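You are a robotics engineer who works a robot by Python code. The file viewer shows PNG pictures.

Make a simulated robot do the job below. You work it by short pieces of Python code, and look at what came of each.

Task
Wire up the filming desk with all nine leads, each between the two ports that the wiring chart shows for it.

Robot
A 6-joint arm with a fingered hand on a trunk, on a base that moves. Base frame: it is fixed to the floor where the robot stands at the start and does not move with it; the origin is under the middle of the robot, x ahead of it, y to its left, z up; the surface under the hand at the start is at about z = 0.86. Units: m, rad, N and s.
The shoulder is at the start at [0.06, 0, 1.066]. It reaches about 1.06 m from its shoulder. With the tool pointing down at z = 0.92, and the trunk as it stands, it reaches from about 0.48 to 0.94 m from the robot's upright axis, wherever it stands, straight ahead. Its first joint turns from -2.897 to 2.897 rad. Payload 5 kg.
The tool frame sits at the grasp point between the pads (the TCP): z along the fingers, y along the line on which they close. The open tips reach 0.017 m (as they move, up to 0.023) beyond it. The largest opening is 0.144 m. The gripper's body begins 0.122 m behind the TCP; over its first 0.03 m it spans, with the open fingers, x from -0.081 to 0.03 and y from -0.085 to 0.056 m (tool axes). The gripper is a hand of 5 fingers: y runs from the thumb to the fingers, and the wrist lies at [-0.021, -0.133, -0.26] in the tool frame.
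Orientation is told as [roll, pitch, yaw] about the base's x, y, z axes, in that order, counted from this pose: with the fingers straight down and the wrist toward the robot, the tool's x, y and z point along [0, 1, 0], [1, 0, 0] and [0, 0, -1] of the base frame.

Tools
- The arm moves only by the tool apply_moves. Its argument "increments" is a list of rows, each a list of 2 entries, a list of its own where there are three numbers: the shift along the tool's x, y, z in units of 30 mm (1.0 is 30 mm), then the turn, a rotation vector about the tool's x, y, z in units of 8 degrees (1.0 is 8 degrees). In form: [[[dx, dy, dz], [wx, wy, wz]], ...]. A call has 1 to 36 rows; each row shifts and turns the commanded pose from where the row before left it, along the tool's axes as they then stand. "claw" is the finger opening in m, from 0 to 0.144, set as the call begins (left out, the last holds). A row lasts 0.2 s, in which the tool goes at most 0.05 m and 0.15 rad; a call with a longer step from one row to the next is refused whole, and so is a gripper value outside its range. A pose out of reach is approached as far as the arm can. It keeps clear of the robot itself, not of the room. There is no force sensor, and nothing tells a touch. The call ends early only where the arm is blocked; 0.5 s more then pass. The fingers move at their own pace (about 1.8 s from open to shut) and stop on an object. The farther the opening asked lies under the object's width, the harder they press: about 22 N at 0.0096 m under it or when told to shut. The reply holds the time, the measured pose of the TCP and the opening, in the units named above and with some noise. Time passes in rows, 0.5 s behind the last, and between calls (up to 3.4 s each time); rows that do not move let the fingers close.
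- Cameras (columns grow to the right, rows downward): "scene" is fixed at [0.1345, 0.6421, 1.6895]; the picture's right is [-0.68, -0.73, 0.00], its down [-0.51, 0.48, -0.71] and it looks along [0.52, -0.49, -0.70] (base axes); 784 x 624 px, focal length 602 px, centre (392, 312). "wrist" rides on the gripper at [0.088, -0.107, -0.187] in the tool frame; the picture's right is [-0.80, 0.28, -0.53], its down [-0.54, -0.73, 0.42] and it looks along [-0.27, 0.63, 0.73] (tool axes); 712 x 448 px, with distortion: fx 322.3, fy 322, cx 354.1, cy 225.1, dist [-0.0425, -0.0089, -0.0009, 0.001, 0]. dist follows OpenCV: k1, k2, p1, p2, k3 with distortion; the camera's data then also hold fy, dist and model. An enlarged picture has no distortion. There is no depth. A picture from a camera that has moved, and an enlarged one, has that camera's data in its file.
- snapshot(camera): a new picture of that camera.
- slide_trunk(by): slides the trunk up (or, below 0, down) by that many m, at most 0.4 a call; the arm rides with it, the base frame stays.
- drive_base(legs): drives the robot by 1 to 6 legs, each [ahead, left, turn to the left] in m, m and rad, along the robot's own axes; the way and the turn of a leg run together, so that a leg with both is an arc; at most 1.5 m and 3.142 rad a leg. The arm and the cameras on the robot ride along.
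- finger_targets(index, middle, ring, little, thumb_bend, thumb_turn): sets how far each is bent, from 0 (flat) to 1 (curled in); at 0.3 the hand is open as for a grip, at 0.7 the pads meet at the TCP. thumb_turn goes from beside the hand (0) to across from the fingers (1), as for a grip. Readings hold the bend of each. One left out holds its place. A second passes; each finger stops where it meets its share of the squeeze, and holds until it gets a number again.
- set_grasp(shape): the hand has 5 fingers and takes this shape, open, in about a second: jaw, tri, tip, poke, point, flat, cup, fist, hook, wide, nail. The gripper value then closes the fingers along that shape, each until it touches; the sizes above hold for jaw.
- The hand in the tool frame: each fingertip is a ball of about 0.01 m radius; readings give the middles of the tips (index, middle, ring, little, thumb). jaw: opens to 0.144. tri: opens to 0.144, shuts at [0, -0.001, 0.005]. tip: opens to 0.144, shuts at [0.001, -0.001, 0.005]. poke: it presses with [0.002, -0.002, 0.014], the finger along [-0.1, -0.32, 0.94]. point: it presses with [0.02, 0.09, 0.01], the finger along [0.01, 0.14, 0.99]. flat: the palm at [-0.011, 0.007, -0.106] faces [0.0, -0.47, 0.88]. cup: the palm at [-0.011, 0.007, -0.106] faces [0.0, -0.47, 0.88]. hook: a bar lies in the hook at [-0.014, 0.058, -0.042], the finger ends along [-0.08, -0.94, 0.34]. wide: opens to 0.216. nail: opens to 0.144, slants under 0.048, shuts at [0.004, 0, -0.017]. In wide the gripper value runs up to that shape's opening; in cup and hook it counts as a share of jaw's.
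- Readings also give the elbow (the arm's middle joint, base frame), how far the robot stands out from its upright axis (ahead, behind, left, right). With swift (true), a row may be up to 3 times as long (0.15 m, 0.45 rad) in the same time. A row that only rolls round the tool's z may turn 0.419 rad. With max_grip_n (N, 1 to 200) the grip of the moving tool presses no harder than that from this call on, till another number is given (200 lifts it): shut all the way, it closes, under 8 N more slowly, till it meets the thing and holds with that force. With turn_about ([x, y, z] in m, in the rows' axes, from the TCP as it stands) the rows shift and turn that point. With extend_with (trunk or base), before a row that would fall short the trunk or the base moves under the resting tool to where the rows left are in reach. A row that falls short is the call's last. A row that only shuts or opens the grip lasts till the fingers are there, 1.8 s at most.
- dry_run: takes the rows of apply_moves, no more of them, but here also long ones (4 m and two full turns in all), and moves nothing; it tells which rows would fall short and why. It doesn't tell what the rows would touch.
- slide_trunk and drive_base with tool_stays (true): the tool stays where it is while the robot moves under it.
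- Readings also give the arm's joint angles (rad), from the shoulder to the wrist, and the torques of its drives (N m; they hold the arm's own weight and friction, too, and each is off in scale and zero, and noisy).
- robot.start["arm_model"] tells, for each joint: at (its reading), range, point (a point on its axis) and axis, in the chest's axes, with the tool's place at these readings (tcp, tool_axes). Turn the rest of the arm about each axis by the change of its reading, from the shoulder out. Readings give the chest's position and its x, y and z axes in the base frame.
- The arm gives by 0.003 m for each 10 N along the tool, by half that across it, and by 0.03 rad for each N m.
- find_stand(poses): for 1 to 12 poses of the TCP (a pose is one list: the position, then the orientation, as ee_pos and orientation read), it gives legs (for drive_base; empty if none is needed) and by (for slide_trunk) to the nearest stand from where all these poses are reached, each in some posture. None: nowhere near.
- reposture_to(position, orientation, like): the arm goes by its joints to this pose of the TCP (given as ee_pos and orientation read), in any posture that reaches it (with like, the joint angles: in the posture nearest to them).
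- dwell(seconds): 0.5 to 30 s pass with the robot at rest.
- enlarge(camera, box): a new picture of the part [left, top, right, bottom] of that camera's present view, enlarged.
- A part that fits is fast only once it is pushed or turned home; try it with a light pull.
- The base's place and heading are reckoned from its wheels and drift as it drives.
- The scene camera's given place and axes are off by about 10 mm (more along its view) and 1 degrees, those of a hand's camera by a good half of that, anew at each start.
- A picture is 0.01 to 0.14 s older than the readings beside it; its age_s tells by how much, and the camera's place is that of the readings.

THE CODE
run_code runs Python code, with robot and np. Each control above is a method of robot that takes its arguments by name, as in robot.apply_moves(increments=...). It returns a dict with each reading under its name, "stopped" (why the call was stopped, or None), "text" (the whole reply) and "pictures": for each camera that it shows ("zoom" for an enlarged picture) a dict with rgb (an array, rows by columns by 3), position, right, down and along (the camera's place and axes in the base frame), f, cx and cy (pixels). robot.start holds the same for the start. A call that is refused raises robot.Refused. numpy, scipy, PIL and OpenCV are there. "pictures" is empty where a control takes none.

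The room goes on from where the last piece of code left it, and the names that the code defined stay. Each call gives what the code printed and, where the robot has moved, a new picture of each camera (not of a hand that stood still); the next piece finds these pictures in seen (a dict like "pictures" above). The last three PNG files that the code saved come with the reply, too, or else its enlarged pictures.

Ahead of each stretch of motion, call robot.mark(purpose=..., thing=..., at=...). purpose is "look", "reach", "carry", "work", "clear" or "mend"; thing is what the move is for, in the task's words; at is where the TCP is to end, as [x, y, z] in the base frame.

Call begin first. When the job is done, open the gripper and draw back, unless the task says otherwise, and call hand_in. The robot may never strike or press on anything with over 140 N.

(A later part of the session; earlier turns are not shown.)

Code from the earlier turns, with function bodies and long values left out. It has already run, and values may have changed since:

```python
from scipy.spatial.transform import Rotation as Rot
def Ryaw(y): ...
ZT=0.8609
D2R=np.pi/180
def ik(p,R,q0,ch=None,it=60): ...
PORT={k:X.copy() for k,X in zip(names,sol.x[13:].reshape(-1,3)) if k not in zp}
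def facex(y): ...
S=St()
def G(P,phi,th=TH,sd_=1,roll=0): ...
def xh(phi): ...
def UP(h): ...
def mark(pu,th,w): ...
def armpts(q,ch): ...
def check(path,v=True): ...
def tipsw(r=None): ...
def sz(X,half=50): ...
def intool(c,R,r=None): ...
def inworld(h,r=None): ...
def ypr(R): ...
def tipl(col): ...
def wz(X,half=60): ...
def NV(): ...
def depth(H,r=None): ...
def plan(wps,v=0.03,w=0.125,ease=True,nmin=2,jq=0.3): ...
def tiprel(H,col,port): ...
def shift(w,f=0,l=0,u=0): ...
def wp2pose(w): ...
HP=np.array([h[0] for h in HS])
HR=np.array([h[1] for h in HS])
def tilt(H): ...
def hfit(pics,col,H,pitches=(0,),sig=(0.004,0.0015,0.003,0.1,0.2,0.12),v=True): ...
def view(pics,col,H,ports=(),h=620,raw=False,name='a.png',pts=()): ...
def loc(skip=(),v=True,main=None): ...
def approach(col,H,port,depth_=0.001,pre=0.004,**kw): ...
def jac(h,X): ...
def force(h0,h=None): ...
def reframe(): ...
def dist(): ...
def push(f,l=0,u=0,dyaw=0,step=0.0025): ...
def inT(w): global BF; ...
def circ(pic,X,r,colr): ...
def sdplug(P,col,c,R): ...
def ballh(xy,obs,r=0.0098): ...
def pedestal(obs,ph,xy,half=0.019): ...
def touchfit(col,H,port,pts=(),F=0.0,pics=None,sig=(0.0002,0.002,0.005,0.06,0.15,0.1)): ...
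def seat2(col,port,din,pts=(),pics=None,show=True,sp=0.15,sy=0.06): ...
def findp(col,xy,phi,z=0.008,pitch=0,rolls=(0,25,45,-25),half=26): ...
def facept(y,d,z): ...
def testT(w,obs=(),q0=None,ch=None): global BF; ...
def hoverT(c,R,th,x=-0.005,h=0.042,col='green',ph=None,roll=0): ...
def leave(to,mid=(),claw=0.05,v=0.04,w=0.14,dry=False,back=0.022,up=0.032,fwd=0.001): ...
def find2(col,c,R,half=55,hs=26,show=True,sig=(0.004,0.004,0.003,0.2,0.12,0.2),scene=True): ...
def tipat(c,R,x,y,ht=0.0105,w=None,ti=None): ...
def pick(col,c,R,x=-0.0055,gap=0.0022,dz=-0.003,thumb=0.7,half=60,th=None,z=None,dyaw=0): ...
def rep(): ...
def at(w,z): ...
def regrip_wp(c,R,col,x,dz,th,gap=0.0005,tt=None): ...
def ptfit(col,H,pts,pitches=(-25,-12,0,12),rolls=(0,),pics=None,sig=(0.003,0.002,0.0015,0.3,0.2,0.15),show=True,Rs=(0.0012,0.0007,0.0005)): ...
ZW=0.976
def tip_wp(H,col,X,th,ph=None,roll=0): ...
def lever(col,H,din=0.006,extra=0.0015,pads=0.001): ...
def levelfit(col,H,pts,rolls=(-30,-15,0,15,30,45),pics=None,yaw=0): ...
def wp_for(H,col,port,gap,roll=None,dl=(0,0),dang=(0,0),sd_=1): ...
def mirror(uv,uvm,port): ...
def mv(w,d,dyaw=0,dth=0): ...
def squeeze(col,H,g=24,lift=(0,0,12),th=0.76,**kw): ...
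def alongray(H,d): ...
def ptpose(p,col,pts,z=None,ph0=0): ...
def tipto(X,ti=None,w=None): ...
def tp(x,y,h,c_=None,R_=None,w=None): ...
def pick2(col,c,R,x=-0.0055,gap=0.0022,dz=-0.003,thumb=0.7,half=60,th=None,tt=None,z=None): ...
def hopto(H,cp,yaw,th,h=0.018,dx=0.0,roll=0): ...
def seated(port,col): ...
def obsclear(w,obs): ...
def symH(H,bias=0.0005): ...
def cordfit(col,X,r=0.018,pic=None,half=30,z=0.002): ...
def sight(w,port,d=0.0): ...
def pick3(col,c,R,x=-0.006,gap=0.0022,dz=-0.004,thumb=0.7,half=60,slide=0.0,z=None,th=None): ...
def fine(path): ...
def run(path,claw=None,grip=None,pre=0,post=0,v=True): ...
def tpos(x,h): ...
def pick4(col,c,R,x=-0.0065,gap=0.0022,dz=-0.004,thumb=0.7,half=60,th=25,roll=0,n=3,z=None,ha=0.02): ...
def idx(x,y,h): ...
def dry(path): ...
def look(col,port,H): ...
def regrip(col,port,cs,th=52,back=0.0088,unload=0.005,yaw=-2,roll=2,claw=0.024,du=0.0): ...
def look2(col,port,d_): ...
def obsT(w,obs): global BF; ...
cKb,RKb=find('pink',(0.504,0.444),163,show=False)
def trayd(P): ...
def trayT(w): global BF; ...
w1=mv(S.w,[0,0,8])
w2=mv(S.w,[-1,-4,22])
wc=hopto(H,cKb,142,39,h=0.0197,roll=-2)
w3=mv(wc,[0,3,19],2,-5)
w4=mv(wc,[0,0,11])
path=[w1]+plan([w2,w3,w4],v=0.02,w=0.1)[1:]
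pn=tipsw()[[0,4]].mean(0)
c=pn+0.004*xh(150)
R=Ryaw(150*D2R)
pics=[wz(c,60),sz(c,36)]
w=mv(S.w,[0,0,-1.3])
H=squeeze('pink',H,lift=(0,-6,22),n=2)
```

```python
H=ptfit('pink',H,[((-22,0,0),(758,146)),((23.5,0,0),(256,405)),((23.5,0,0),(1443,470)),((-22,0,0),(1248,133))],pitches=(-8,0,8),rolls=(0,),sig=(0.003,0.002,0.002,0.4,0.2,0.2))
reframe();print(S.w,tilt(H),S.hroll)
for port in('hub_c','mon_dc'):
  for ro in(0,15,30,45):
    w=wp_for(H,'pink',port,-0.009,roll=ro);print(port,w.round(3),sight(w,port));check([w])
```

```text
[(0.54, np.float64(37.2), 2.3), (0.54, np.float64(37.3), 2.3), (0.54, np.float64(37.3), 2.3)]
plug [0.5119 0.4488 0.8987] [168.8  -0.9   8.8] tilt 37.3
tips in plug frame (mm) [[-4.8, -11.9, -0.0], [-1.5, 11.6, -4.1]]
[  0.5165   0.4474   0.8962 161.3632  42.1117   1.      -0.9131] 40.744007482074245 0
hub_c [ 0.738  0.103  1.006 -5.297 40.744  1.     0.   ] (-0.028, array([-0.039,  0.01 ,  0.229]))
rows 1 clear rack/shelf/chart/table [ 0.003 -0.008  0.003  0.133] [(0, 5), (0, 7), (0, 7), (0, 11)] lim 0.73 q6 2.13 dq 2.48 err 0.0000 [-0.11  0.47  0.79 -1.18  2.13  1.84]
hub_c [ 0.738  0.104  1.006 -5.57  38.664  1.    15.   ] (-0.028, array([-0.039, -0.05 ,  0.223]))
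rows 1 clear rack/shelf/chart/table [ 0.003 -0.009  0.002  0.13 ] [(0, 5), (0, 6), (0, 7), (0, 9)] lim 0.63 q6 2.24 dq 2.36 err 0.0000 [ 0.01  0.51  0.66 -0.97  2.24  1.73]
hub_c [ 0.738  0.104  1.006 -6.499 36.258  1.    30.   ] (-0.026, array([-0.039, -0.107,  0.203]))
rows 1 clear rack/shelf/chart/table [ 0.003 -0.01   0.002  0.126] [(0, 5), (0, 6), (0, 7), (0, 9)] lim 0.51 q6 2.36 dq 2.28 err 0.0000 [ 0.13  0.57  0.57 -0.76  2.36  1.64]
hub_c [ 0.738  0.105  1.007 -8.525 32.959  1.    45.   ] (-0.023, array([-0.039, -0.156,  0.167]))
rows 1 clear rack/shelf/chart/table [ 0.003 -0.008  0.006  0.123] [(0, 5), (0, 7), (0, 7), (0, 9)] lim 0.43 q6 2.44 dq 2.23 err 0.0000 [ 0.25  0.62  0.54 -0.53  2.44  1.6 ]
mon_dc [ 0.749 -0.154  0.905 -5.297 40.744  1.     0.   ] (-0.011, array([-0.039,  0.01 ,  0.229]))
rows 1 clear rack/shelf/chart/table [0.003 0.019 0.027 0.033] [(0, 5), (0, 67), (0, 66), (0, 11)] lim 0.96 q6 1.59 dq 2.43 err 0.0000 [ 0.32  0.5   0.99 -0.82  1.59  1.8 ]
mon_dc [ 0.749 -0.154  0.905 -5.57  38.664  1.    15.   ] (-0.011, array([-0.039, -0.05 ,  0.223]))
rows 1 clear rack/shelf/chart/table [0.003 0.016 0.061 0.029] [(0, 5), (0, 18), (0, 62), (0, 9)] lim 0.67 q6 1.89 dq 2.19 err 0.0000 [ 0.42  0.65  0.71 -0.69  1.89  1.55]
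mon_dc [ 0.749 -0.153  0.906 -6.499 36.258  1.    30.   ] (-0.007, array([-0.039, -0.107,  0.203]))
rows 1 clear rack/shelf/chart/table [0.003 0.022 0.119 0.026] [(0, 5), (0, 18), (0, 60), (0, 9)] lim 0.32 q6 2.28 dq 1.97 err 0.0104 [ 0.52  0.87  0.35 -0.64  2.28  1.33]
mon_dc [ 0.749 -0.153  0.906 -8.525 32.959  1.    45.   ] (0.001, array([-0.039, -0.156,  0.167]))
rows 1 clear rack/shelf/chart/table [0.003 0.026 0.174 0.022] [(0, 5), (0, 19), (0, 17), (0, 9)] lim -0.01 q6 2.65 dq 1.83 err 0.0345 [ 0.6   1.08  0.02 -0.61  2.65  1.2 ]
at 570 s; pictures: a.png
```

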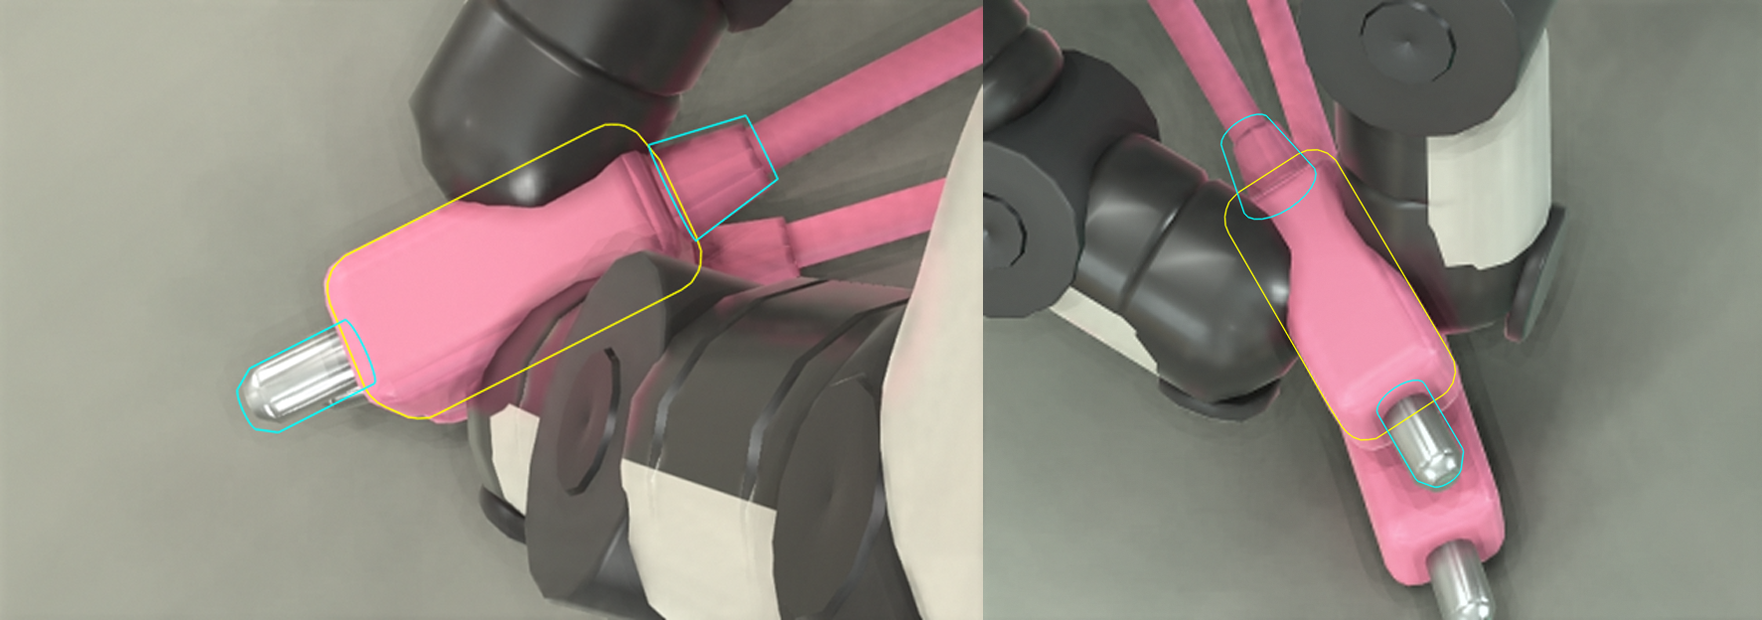

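```python
def Htilt(H,th):
    F=np.array(S.last['fingertips']);m=F[0]-F[4];m/=np.linalg.norm(m);pn=(F[0]+F[4])/2
    for sg in(1,-1):
        dR=Rot.from_rotvec(sg*m*(th-tilt(H))*D2R).as_matrix();H2=(pn+dR@(H[0]-pn),dR@H[1])
        if abs(tilt(H2)-th)<2: return H2
OBS=[seated('sw_aud','yellow'),seated('sw_usb','teal'),seated('sw_out','green'),seated('drv_usb','teal')]
def hang(port,dy=0.0):
    return np.array([PORT[port]-d*NV()-UP(z)+np.array([0,dy*z/0.14,0]) for d,z in((0.04,0.002),(0.055,0.01),(0.068,0.028),(0.076,0.05),(0.082,0.075),(0.088,0.1),(0.1,0.125))])
def hangclear(w,pts):
    p,R=wp2pose(w);P=p+HP@R.T;d=np.linalg.norm(P[:,None]-pts[None],axis=2).min(1)-HR-0.002;return round(float(d.min()),3),int(d.argmin())
for th in(55,60,66):
  for ro in(-25,-10,0):
    w=wp_for(Htilt(H,th),'pink','hub_c',-0.009,roll=ro);print(th,ro,sight(w,'hub_c'),obsclear(w,OBS)[3],hangclear(w,hang('drv_usb',-0.02)));check([w])
```

```text
55 -25 (0.002, array([-0.094,  0.108,  0.188])) ('teal', 0.0612, 3) (0.067, 3)
rows 1 clear rack/shelf/chart/table [0.004 0.024 0.042 0.106] [(0, 1), (0, 7), (0, 7), (0, 13)] lim 0.53 q6 1.62 dq 3.10 err 0.0000 [-0.28  0.23  1.4  -1.48  1.62  2.47]
55 -10 (-0.003, array([-0.094,  0.055,  0.21 ])) ('teal', 0.0575, 3) (0.063, 3)
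rows 1 clear rack/shelf/chart/table [0.004 0.014 0.033 0.111] [(0, 1), (0, 6), (0, 7), (0, 13)] lim 0.62 q6 1.59 dq 3.01 err 0.0000 [-0.2   0.21  1.3  -1.18  1.59  2.38]
55 0 (-0.004, array([-0.094,  0.017,  0.216])) ('teal', 0.0562, 3) (0.061, 3)
rows 1 clear rack/shelf/chart/table [0.004 0.007 0.029 0.113] [(0, 1), (0, 6), (0, 6), (0, 11)] lim 0.69 q6 1.59 dq 2.95 err 0.0000 [-0.14  0.21  1.24 -0.99  1.59  2.32]
60 -25 (0.014, array([-0.113,  0.107,  0.18 ])) ('teal', 0.0585, 3) (0.064, 3)
rows 1 clear rack/shelf/chart/table [0.004 0.034 0.052 0.098] [(0, 1), (0, 6), (0, 7), (0, 13)] lim 0.39 q6 1.50 dq 3.24 err 0.0000 [-0.28  0.17  1.51 -1.49  1.5   2.61]
60 -10 (0.007, array([-0.113,  0.056,  0.202])) ('teal', 0.0563, 3) (0.061, 3)
rows 1 clear rack/shelf/chart/table [0.004 0.02  0.042 0.103] [(0, 1), (0, 6), (0, 6), (0, 13)] lim 0.48 q6 1.45 dq 3.16 err 0.0000 [-0.21  0.15  1.42 -1.18  1.45  2.52]
60 0 (0.006, array([-0.113,  0.02 ,  0.209])) ('teal', 0.0562, 3) (0.061, 3)
rows 1 clear rack/shelf/chart/table [0.004 0.013 0.035 0.107] [(0, 1), (0, 6), (0, 6), (0, 11)] lim 0.55 q6 1.44 dq 3.09 err 0.0000 [-0.14  0.15  1.36 -0.98  1.44  2.46]
66 -25 (0.029, array([-0.134,  0.105,  0.169])) ('teal', 0.0556, 3) (0.061, 3)
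rows 1 clear rack/shelf/chart/table [0.004 0.041 0.063 0.09 ] [(0, 1), (0, 6), (0, 6), (0, 13)] lim 0.22 q6 1.36 dq 3.41 err 0.0000 [-0.28  0.12  1.63 -1.52  1.36  2.78]
66 -10 (0.021, array([-0.134,  0.057,  0.19 ])) ('teal', 0.0552, 3) (0.06, 3)
rows 1 clear rack/shelf/chart/table [0.004 0.028 0.05  0.094] [(0, 1), (0, 6), (0, 6), (0, 13)] lim 0.31 q6 1.30 dq 3.33 err 0.0000 [-0.21  0.09  1.54 -1.2   1.3   2.7 ]
66 0 (0.018, array([-0.134,  0.023,  0.198])) ('teal', 0.0564, 3) (0.06, 3)
rows 1 clear rack/shelf/chart/table [0.004 0.021 0.043 0.099] [(0, 1), (0, 6), (0, 6), (0, 13)] lim 0.38 q6 1.28 dq 3.26 err 0.0000 [-0.15  0.09  1.49 -0.99  1.28  2.62]
at 570 s; pictures: none, as the robot has not moved
```

```python
wl=tip_wp(H,'pink',facept(0.105,0.016,ZW-0.010),66,roll=-8);print(wl,ypr(wp2pose(wl)[1]@H[1]));print(obsclear(shift(wl,0.022),OBS));check([shift(wl,0.022)])
wps=[G([0.512,0.40,0.945],148,38,1,-1),G([0.525,0.25,0.985],85,36,1,-3),G([0.61,0.135,0.98],22,52,1,-6),shift(wl,-0.035,0.004,0.006),wl]
path=plan(wps,v=0.04,w=0.135);b=check(path)
if b[0][:3].min()>0.01 and dry(path):
    mark('carry',S.thing,wl);S.h0=S.last;run(path);rep()
    loc(main='hub_c');c,R=inworld(H);pics=[wz(c,60),sz(c,36)]
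    H=hfit(pics,'pink',H,pitches=(-8,0,8),sig=(0.002,0.002,0.0015,0.3,0.08,0.1));view(pics,'pink',H)
    c,R=inworld(H);t=c+R@tipl('pink');print('tip d',facex(t[1])-t[0],'below shelf',ZW-t[2])
```

```text
[ 0.7161  0.1038  0.9533 -9.66   66.      1.     -8.    ] [  2.4 -23.6  -2.3]
[('yellow', 0.0379, 9), ('teal', 0.0125, 9), ('green', 0.0195, 13), ('teal', 0.0786, 3)]
rows 1 clear rack/shelf/chart/table [0.003 0.066 0.087 0.044] [(0, 1), (0, 7), (0, 7), (0, 13)] lim 0.17 q6 1.31 dq 3.46 err 0.0000 [-0.23  0.14  1.59 -1.22  1.31  2.83]
rows 26 clear rack/shelf/chart/table [0.025 0.068 0.078 0.038] [(25, 1), (0, 37), (0, 37), (0, 11)] lim 0.15 q6 1.24 dq 0.21 err 0.0000 [-0.24  0.08  1.66 -1.22  1.31  2.85]
dry: every row is in reach
t 575.7 err mm [-3.  -0.9 -1. ] mrad [ 5. -4. -9.] w 0.0089 tq [0.32, -20.09, 0.9, -18.06, -2.61, -1.13, -0.3]
575.7 [0.011, 0.0066, 0.0009] [-0.0064, -0.0096, 0.0031] [0.72, 1.0, 1.0, 1.0, 0.69, 1.0] F [ 16.1 -11.2   2.4] h [92.6 87.9] dist 23.9 0.0089
loc d [ 0.1 -0.1  2.9] [3. 2. 0.] +- [0.3 0.1 0.2] {'sw_out': 0.02, 'sw_aud': 0.09, 'hub_c': 0.01, 'drv_usb': 0.02, 'spk_in': 0.03}
starts [(0.7, [1.9, -24.5, -5.0]), (0.76, [0.2, -20.6, -3.8]), (0.8, [-1.0, -17.4, -3.2])]
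plug [0.715  0.1032 0.9588] [ -1.  -17.4  -3.2] tilt in hand 47.4
tips in plug frame (mm) [[-4.2, -12.2, -1.5], [-1.6, 11.1, -5.9]]
tip d 0.018321622409309013 below shelf 0.009993752169186187
at 576 s; pictures: scene, wrist, a.png
```

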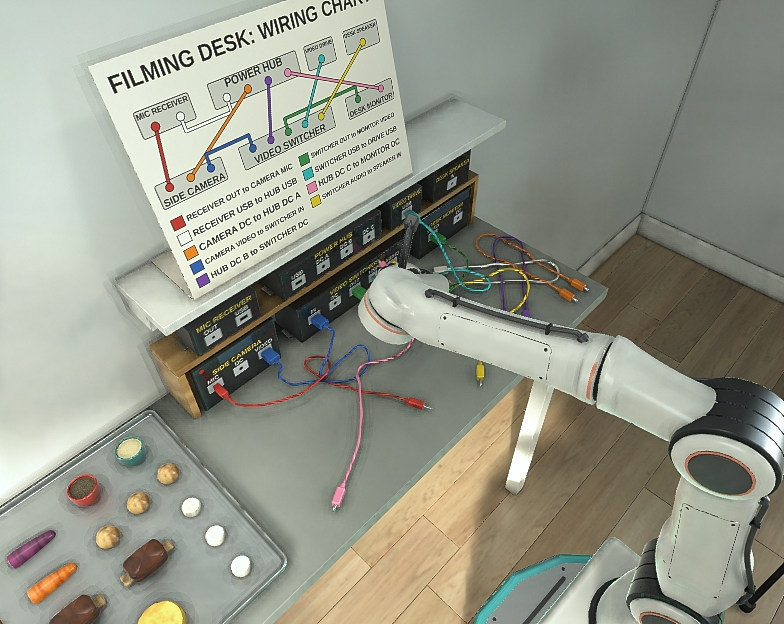

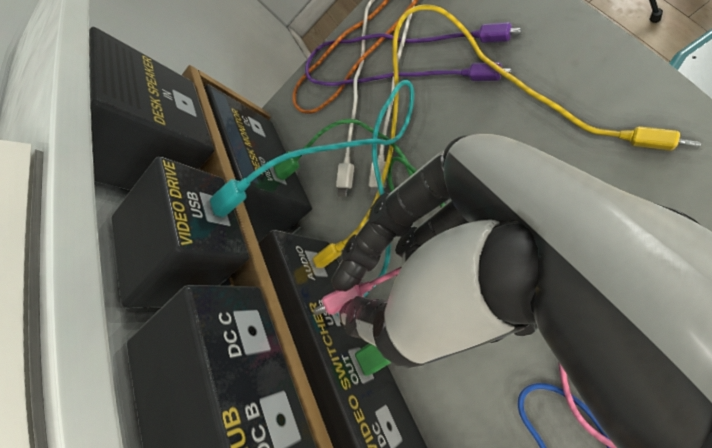

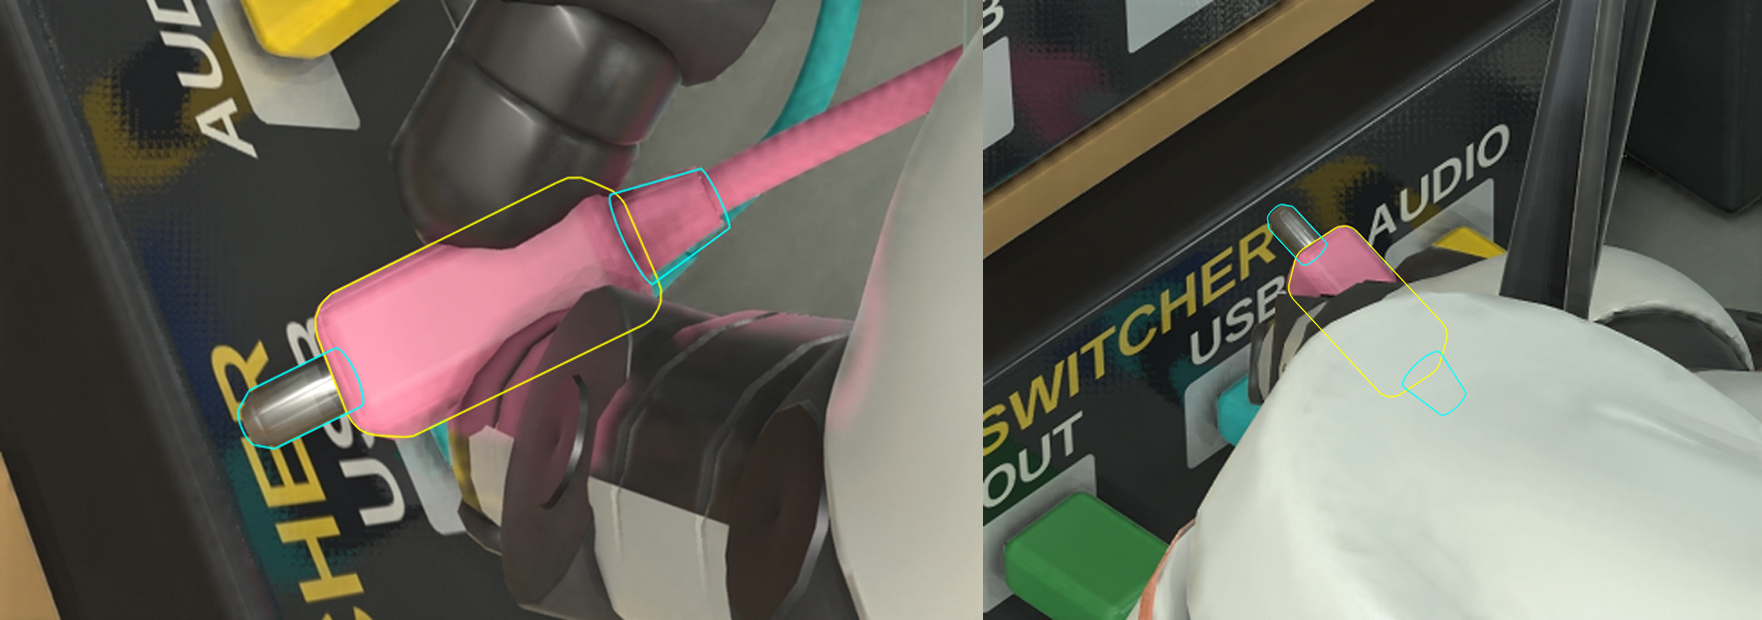

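```python
mark('work',S.thing,shift(S.w,0.022,0,0.016))
r=lever('pink',H,din=0.0055,pads=-0.003,extra=0.002);rep()
loc(main='hub_c',v=False);pn=tipsw()[[0,4]].mean(0);print('pinch d',facex(pn[1])-pn[0],'below shelf',ZW-pn[2])
H2=Htilt(H,65);c,R=inworld(H2);pics=[wz(c,55),sz(c,30)]
H2=hfit(pics,'pink',H2,pitches=(-8,0,8),sig=(0.002,0.002,0.002,0.3,0.08,0.1));view(pics,'pink',H2)
```

```text
in 23.8 back 1.8 up 17.1
rows 8 clear rack/shelf/chart/table [0.001 0.053 0.073 0.044] [(2, 1), (7, 7), (7, 7), (0, 13)] lim 0.16 q6 1.31 dq 0.05 err 0.0000 [-0.23  0.14  1.55 -1.22  1.34  2.78]
t 577.4 err mm [-1.9 -0.6 -0.7] mrad [ 5.  0. -5.] w 0.0074 tq [-0.64, -22.21, 0.99, -19.75, -3.36, -1.45, -0.29]
577.4 [0.011, 0.0066, 0.0009] [-0.0077, -0.0057, 0.0026] [0.72, 1.0, 1.0, 1.0, 0.69, 1.0] F [-0.8  0.7  3.6] h [110.  102.4] dist 22.4 0.0074
pinch d 0.021489767845544905 below shelf 0.005776227382990662
starts [(0.48, [-1.1, -7.0, -10.2]), (0.5, [-3.4, -0.3, -8.1]), (0.53, [-4.3, 2.4, -8.0])]
plug [0.7359 0.1039 0.974 ] [-4.3  2.4 -8. ] tilt in hand 67.3
tips in plug frame (mm) [[-1.4, -12.1, -1.7], [-0.4, 9.9, -6.3]]
at 582 s; pictures: scene, wrist, a.png
```

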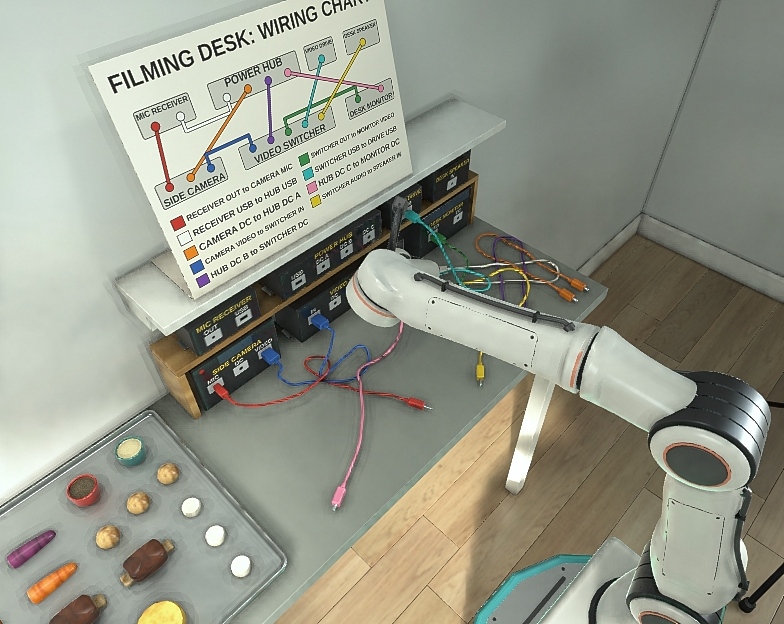

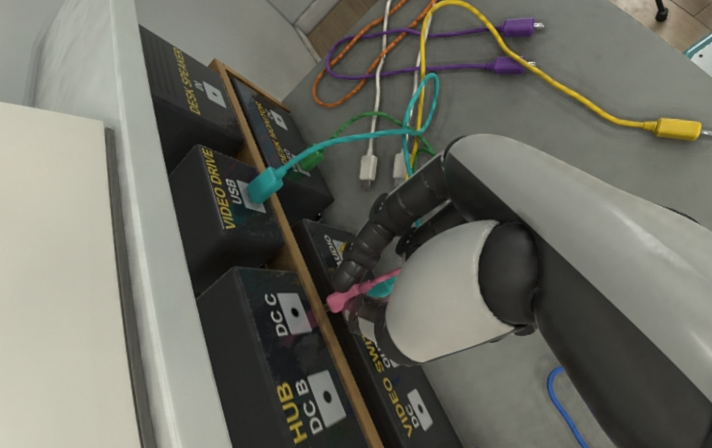

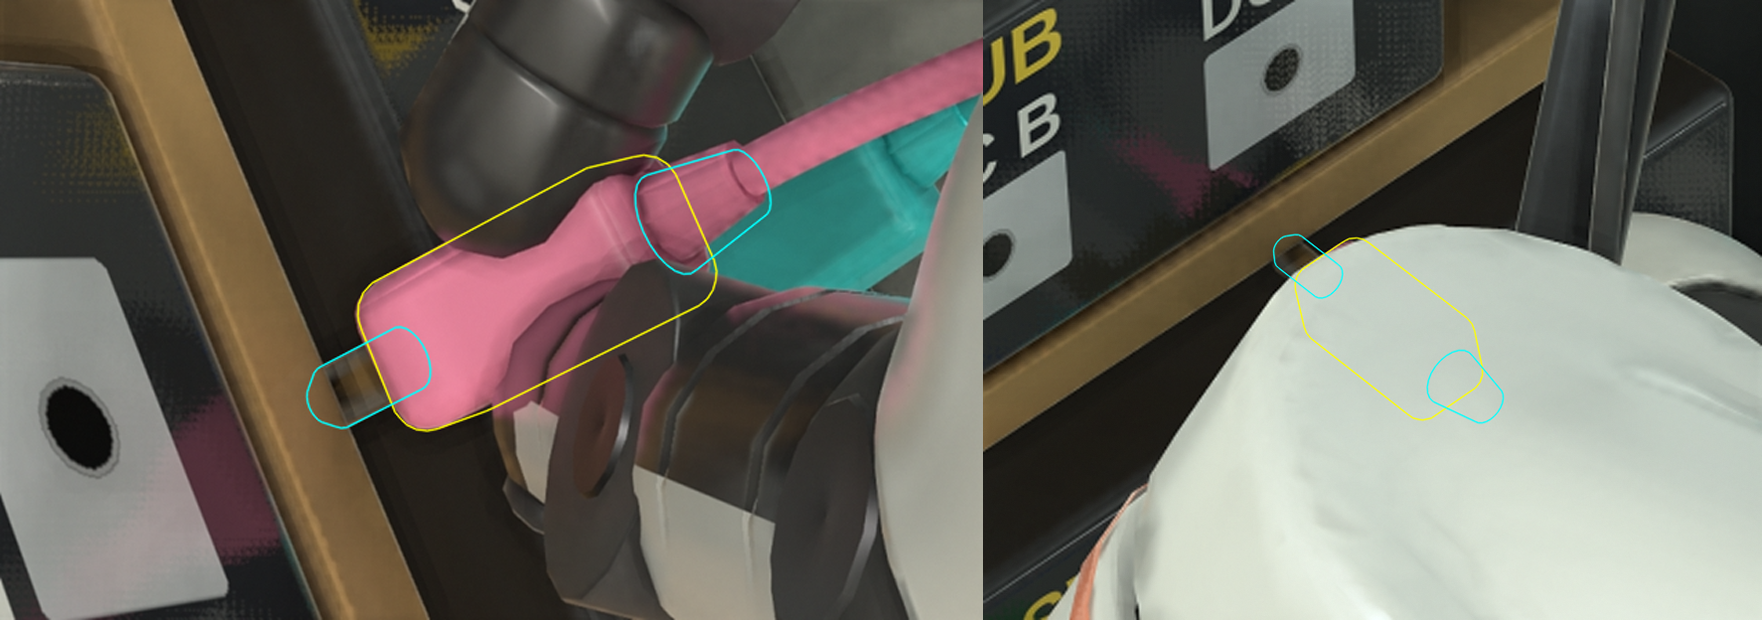

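```python
H=H2;reframe();print(tilt(H),S.w)
CS=np.array([0.1185,0.645,1.691])
def sceneview(w,X):
    p,R=wp2pose(w);ch=np.array(S.last['chest position']);q,e=ik(p,R,np.array(S.last['joint angles']),ch,it=80);A,Ar=armpts(q,ch)
    P=np.vstack([p+HP@R.T,A]);r=np.r_[HR,Ar];v=(CS-X)/np.linalg.norm(CS-X);t=np.maximum((P-X)@v,0);d=np.linalg.norm(P-X-t[:,None]*v,axis=1)-r
    d[:6]=9;return round(float(d.min()),3),int(d.argmin())
print('now',sceneview(S.w,facept(0.104,0,0.973)))
for th in(58,63):
  for ro in(-15,0,15,30):
    w=wp_for(Htilt(H,th),'pink','hub_c',-0.004,roll=ro);print(th,ro,sight(w,'hub_c'),sceneview(w,PORT['hub_c']),hangclear(w,hang('drv_usb',-0.02)));check([w])
```

```text
67.19253443123101 [  0.7371   0.1034   0.9681  -5.7389  65.8397   1.     -20.1591]
now (-0.006, 6)
58 -15 (0.003, array([-0.108,  0.032,  0.21 ])) (-0.009, 6) (0.062, 3)
rows 1 clear rack/shelf/chart/table [0.008 0.014 0.036 0.109] [(0, 1), (0, 6), (0, 6), (0, 11)] lim 0.57 q6 1.50 dq 0.35 err 0.0000 [-0.17  0.17  1.34 -1.05  1.5   2.43]
58 0 (0.003, array([-0.108, -0.024,  0.211])) (0.009, 6) (0.061, 3)
rows 1 clear rack/shelf/chart/table [0.008 0.006 0.028 0.11 ] [(0, 1), (0, 6), (0, 6), (0, 11)] lim 0.68 q6 1.51 dq 0.46 err 0.0000 [-0.06  0.17  1.27 -0.75  1.51  2.33]
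58 15 (0.006, array([-0.108, -0.078,  0.198])) (0.027, 6) (0.063, 3)
rows 1 clear rack/shelf/chart/table [0.008 0.004 0.025 0.11 ] [(0, 1), (0, 6), (0, 6), (0, 9)] lim 0.78 q6 1.55 dq 0.74 err 0.0000 [ 0.06  0.19  1.21 -0.47  1.55  2.22]
58 30 (0.014, array([-0.108, -0.127,  0.171])) (0.034, 10) (0.067, 3)
rows 1 clear rack/shelf/chart/table [0.008 0.005 0.026 0.11 ] [(0, 1), (0, 6), (0, 6), (0, 9)] lim 0.88 q6 1.62 dq 1.01 err 0.0000 [ 0.18  0.22  1.18 -0.21  1.62  2.12]
63 -15 (0.013, array([-0.126,  0.03 ,  0.202])) (-0.005, 49) (0.06, 3)
rows 1 clear rack/shelf/chart/table [0.008 0.02  0.042 0.102] [(0, 1), (0, 6), (0, 6), (0, 13)] lim 0.45 q6 1.34 dq 0.23 err 0.0000 [-0.16  0.1   1.46 -1.03  1.34  2.55]
63 0 (0.013, array([-0.126, -0.023,  0.203])) (0.01, 6) (0.061, 3)
rows 1 clear rack/shelf/chart/table [0.008 0.013 0.035 0.104] [(0, 1), (0, 6), (0, 6), (0, 11)] lim 0.56 q6 1.34 dq 0.50 err 0.0000 [-0.06  0.11  1.39 -0.71  1.34  2.44]
63 15 (0.017, array([-0.126, -0.075,  0.19 ])) (0.026, 6) (0.065, 3)
rows 1 clear rack/shelf/chart/table [0.008 0.011 0.032 0.105] [(0, 1), (0, 6), (0, 6), (0, 9)] lim 0.68 q6 1.38 dq 0.80 err 0.0000 [ 0.06  0.12  1.34 -0.41  1.38  2.32]
63 30 (0.027, array([-0.126, -0.122,  0.164])) (0.035, 10) (0.069, 3)
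rows 1 clear rack/shelf/chart/table [0.008 0.011 0.032 0.105] [(0, 1), (0, 6), (0, 6), (0, 9)] lim 0.79 q6 1.45 dq 1.08 err 0.0000 [ 0.17  0.15  1.31 -0.14  1.45  2.21]
at 582 s; pictures: none, as the robot has not moved
```

```python
S.hroll=-3
ws=wp_for(Htilt(H,62),'pink','hub_c',0.013);print(S.w,ws)
path=[shift(S.w,-0.001,0,-0.002),shift(S.w,-0.006,0,-0.003),shift(S.w,-0.014,0,0.0)]
w0=path[-1];path+=[w0+(ws-w0)*f+np.r_[-0.004*np.sin(np.pi*f)*NV(),0,0,0,0] for f in(0.15,0.38,0.62,0.83,0.96,1)];check(path)
mark('carry',S.thing,ws);run(path);rep()
H=Htilt(H,62)
loc(main='hub_c');c,R=inworld(H);pics=[wz(c+0.008*NV(),58),sz(c+0.012*NV(),28)]
H=hfit(pics,'pink',H,pitches=(-8,0,8),sig=(0.002,0.002,0.002,0.3,0.08,0.1));print(tiprel(H,'pink','hub_c'));view(pics,'pink',H,['hub_c'])
```

```text
[  0.7371   0.1034   0.9681  -5.7389  65.8397   1.     -20.1591] [ 0.7183  0.1019  1.004  -0.0423 62.1288  1.     -3.    ]
rows 9 clear rack/shelf/chart/table [0.006 0.026 0.045 0.058] [(0, 1), (8, 6), (8, 6), (1, 13)] lim 0.21 q6 1.32 dq 0.11 err 0.0000 [-0.08  0.07  1.44 -0.78  1.36  2.45]
t 584.5 err mm [-3.  -1.4  1.5] mrad [ 5. -4. -4.] w 0.0077 tq [-0.13, -19.5, 0.52, -17.76, -1.57, -1.58, -0.41]
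584.5 [0.011, 0.0066, 0.0009] [-0.0073, -0.0074, 0.0021] [0.72, 1.0, 1.0, 1.0, 0.69, 1.0] F [ 3.   2.8 -1.1] h [144.8 145.4] dist 23.1 0.0077
loc d [0.2 0.3 0.3] [3. 1. 1.] +- [0.3 0.1 0.4] {'sw_aud': 0.12, 'hub_b': 0.1, 'hub_c': 0.01, 'drv_usb': 0.04, 'spk_in': 0.04}
starts [(0.57, [0.5, -8.5, 5.4]), (0.65, [0.9, 1.9, 10.7]), (0.66, [1.1, 3.6, 10.1])]
plug [0.7167 0.1013 1.01  ] [ 1.1  3.6 10.1] tilt in hand 65.9
tips in plug frame (mm) [[-1.2, -12.2, -1.7], [-0.5, 10.7, -5.1]]
(array([-15.55,  -1.56,   0.37]), array([ 1.1,  3.6, 10.1]))
at 589 s; pictures: scene, wrist, a.png
```

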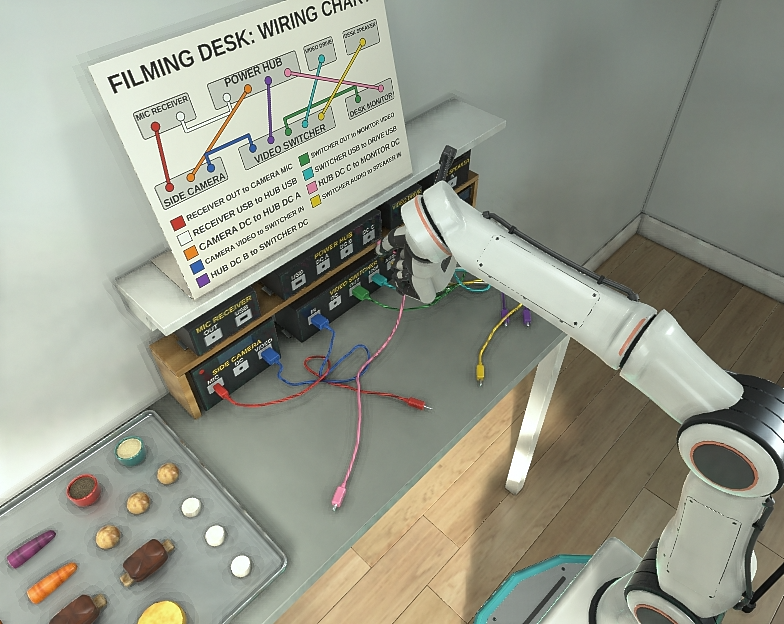

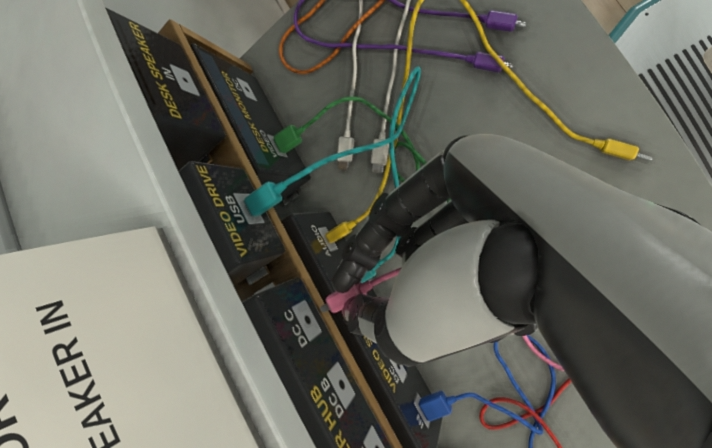

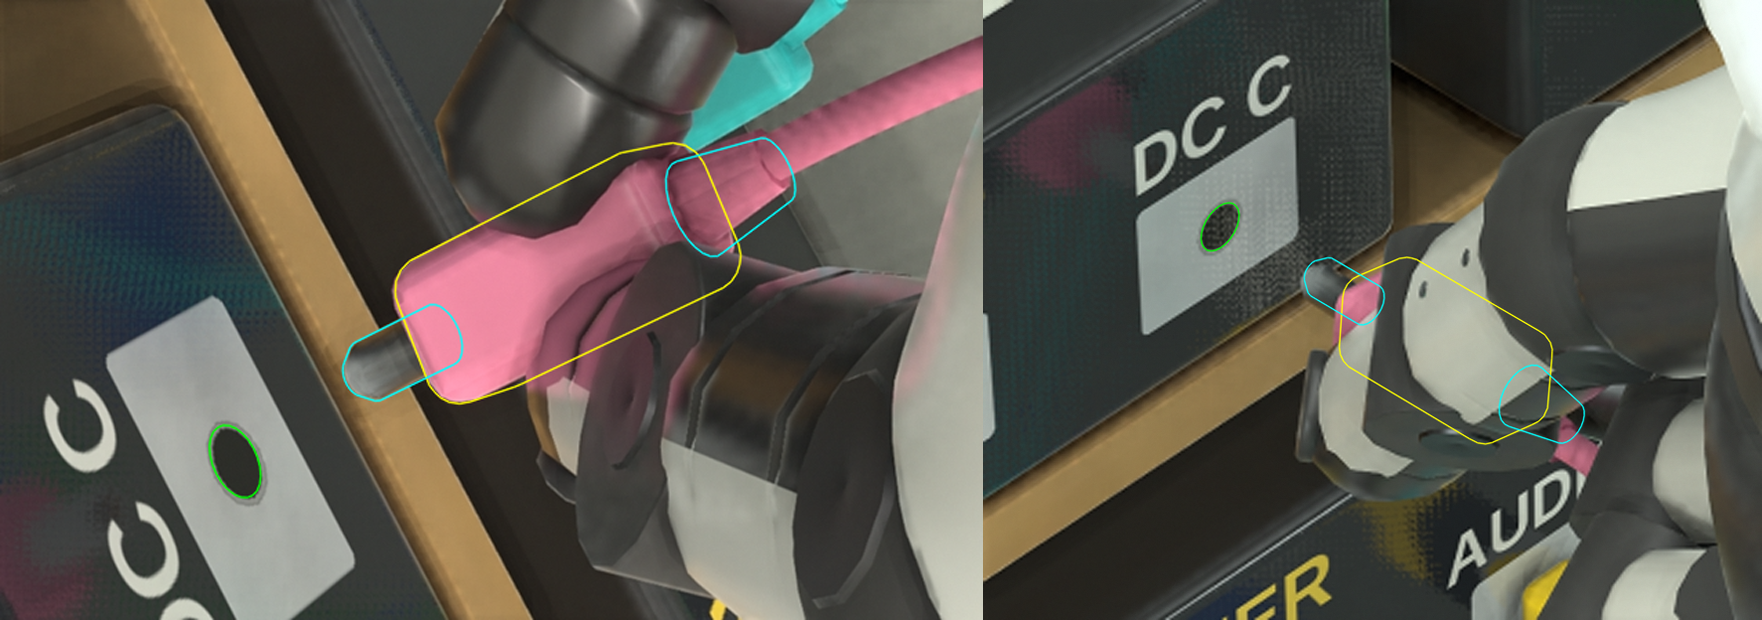

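```python
H=ptfit('pink',H,[((-22,0,0),(776,163)),((23.5,0,0),(352,377)),((23.5,0,0),(1311,272))],pitches=(-8,0,8),sig=(0.002,0.002,0.002,0.3,0.12,0.1),show=False);print(tiprel(H,'pink','hub_c'))
mark('work',S.thing,wp_for(H,'pink','hub_c',-0.007))
approach('pink',H,'hub_c',-0.0012);h1=S.last
loc(main='hub_c');c,R=inworld(H);pics=[wz(c+0.016*NV(),40),sz(c+0.018*NV(),18)]
H3=hfit(pics,'pink',H,pitches=(-3,3),sig=(0.002,0.002,0.002,0.1,0.05,0.1));print(tiprel(H,'pink','hub_c'),tiprel(H3,'pink','hub_c'));view(pics,'pink',H3,['hub_c'])
```

```text
[(0.61, np.float64(62.1), 0.4), (0.6, np.float64(62.2), 0.5), (0.6, np.float64(62.2), 0.5)]
plug [0.7178 0.1012 1.0081] [ 1.3 -0.2  5.5] tilt 62.1
tips in plug frame (mm) [[-2.6, -11.6, -0.8], [-1.7, 11.4, -2.3]]
(array([-14.44,  -1.68,   0.07]), array([ 1.3, -0.2,  5.5]))
rows 4 clear rack/shelf/chart/table [0.012 0.016 0.037 0.105] [(3, 1), (3, 6), (3, 6), (0, 11)] lim 0.57 q6 1.36 dq 0.03 err 0.0000 [-0.08  0.1   1.4  -0.78  1.36  2.43]
t 590.6 err mm [-4.1 -1.3  1.2] mrad [ 1. -2. -2.] w 0.0077 tq [0.26, -20.39, 0.97, -18.0, -1.56, -1.61, -0.25]
loc d [ 1.3 -0.1  1. ] [ 3.  0. -3.] +- [0.3 0.1 0.4] {'sw_aud': 0.16, 'hub_b': 0.09, 'hub_c': 0.0, 'drv_usb': 0.03, 'spk_in': 0.06}
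starts [(0.59, [2.8, -3.2, 2.1]), (0.7, [3.3, 3.6, 2.3])]
plug [0.7312 0.1024 1.0083] [3.3 3.6 2.3] tilt in hand 65.5
tips in plug frame (mm) [[-2.8, -11.3, -1.2], [-1.6, 11.7, -1.7]]
(array([-1.2 , -0.31,  0.38]), array([2.3, 0.1, 4.7])) (array([-1.1 , -0.15, -1.29]), array([3.3, 3.6, 2.3]))
at 595 s; pictures: scene, wrist, a.png
```

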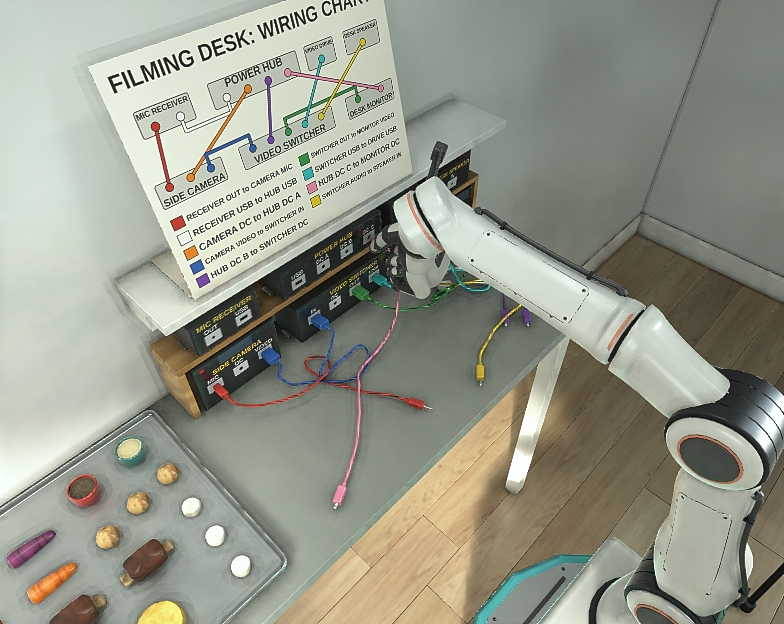

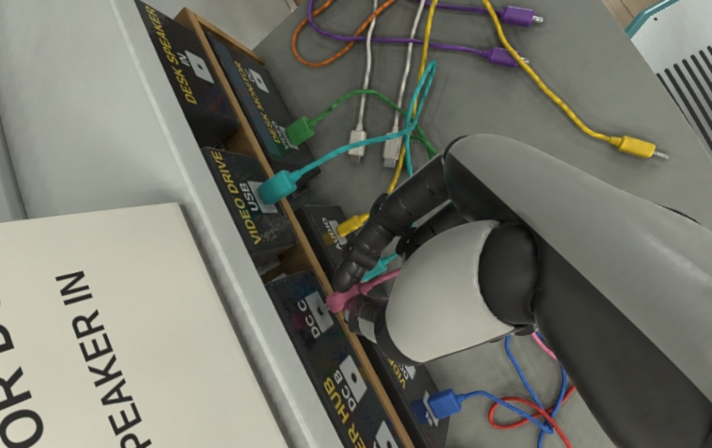

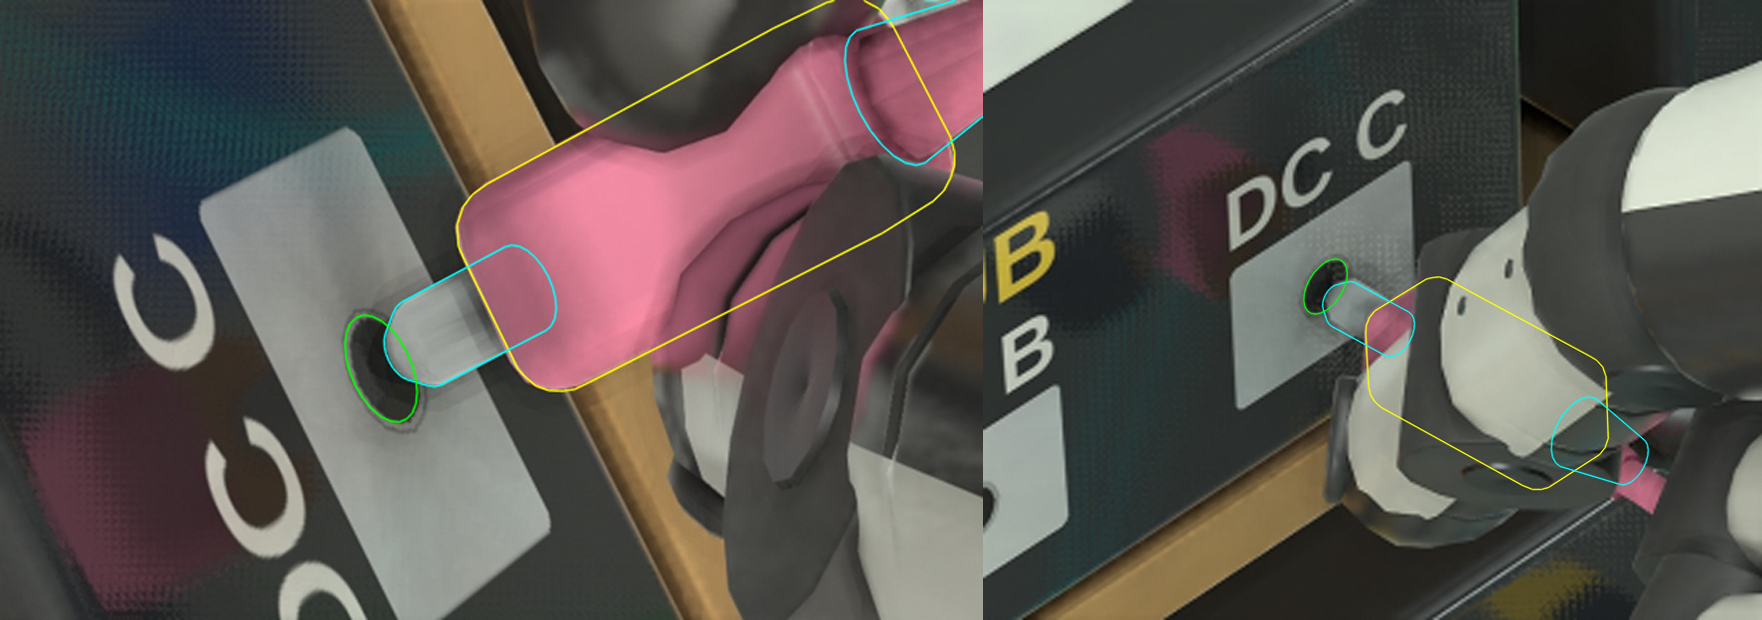

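```python
path=[shift(S.w,0.001,0.0003,0.0006),shift(S.w,0.003,0.0003,0.0006),shift(S.w,0.0055,0.0003,0.0005),shift(S.w,0.008,0.0003,0.0004)]
r=run(path);print(force(h1));rep()
loc(main='hub_c',v=False);c,R=inworld(H);pics=[wz(c+0.012*NV(),40),sz(c+0.012*NV(),18)]
H3=hfit(pics[:1],'pink',H,pitches=(-3,3),sig=(0.003,0.001,0.0007,0.1,0.05,0.1));print(tiprel(H,'pink','hub_c'),tiprel(H3,'pink','hub_c'));view(pics,'pink',H3,['hub_c'])
```

```text
t 600.2 err mm [-6.  -0.4  2.1] mrad [ 1. -3. -8.] w 0.0077 tq [-1.27, -19.67, 0.83, -18.46, -1.46, -2.69, -0.29]
(array([5.5, 0.9, 0.2]), array([-0.5, -0.3, -0.1,  0.4, -0.1, -0. ,  0. ]))
600.2 [0.011, 0.0066, 0.0009] [-0.0082, -0.0062, 0.001] [0.72, 1.0, 1.0, 1.0, 0.69, 1.0] F [ 7.8  3.6 -0.1] h [145.9 145.4] dist 23.1 0.0077
starts [(0.53, [0.3, -2.9, 5.0]), (0.53, [1.5, 2.8, 5.4])]
plug [0.7355 0.1037 1.0097] [ 0.3 -2.9  5. ] tilt in hand 59.1
tips in plug frame (mm) [[-1.2, -11.7, -0.6], [-2.7, 11.2, -3.0]]
(array([4.52, 0.38, 1.61]), array([2.1, 0.1, 4.8])) (array([ 3.34, -0.34,  2.87]), array([ 0.3, -2.9,  5. ]))
at 600 s; pictures: scene, wrist, a.png
```

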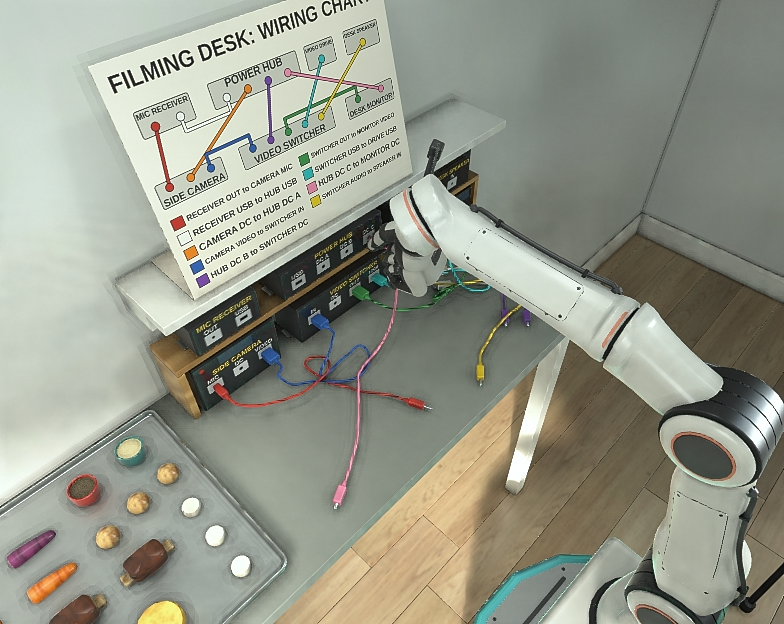

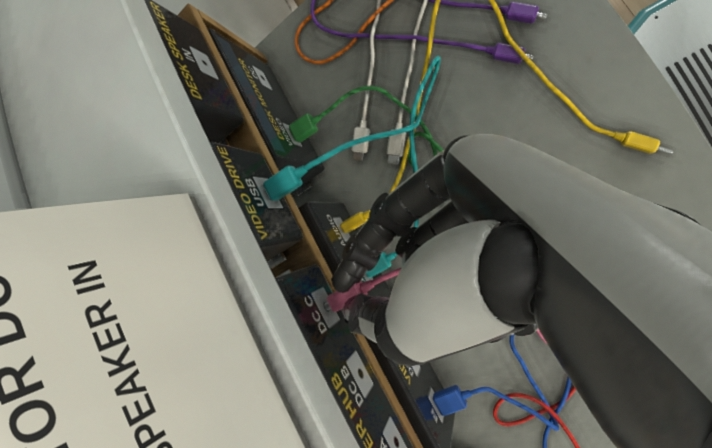

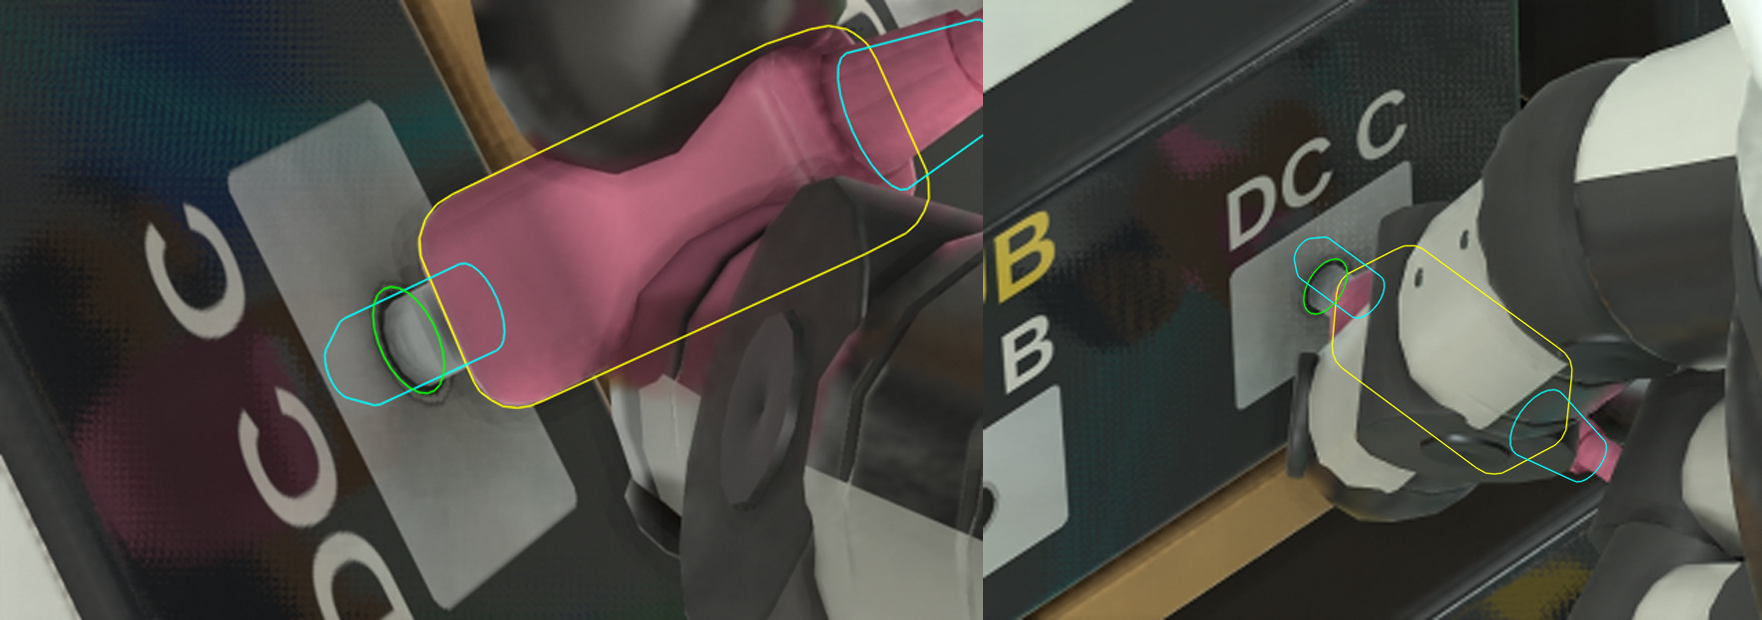

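```python
S.roll=3
push(0.007,0,-0.0008);rep()
Hs=look2('pink','hub_c',0.010)
```

```text
t 601.3 err mm [-7.3 -0.6  2.7] mrad [ 1. -3. -7.] w 0.0076 tq [-0.91, -19.13, 0.51, -18.85, -1.38, -2.98, -0.5]
force F,L,U [7.3 1.1 0.1] [ 0.1 -0.2 -0.5  0.2 -0.1 -0.  -0.2]
601.3 [0.0101, 0.0084, 0.0012] [-0.0081, -0.0064, 0.0009] [0.72, 1.0, 1.0, 1.0, 0.69, 1.0] F [ 9.6  3.7 -0.2] h [143.8 145.5] dist 23.5 0.0076
tips in plug frame (mm) [[-2.6, -11.4, -1.8], [-2.6, 12.0, -1.3]]
at 601 s; pictures: scene, wrist, a.png, b.png
```

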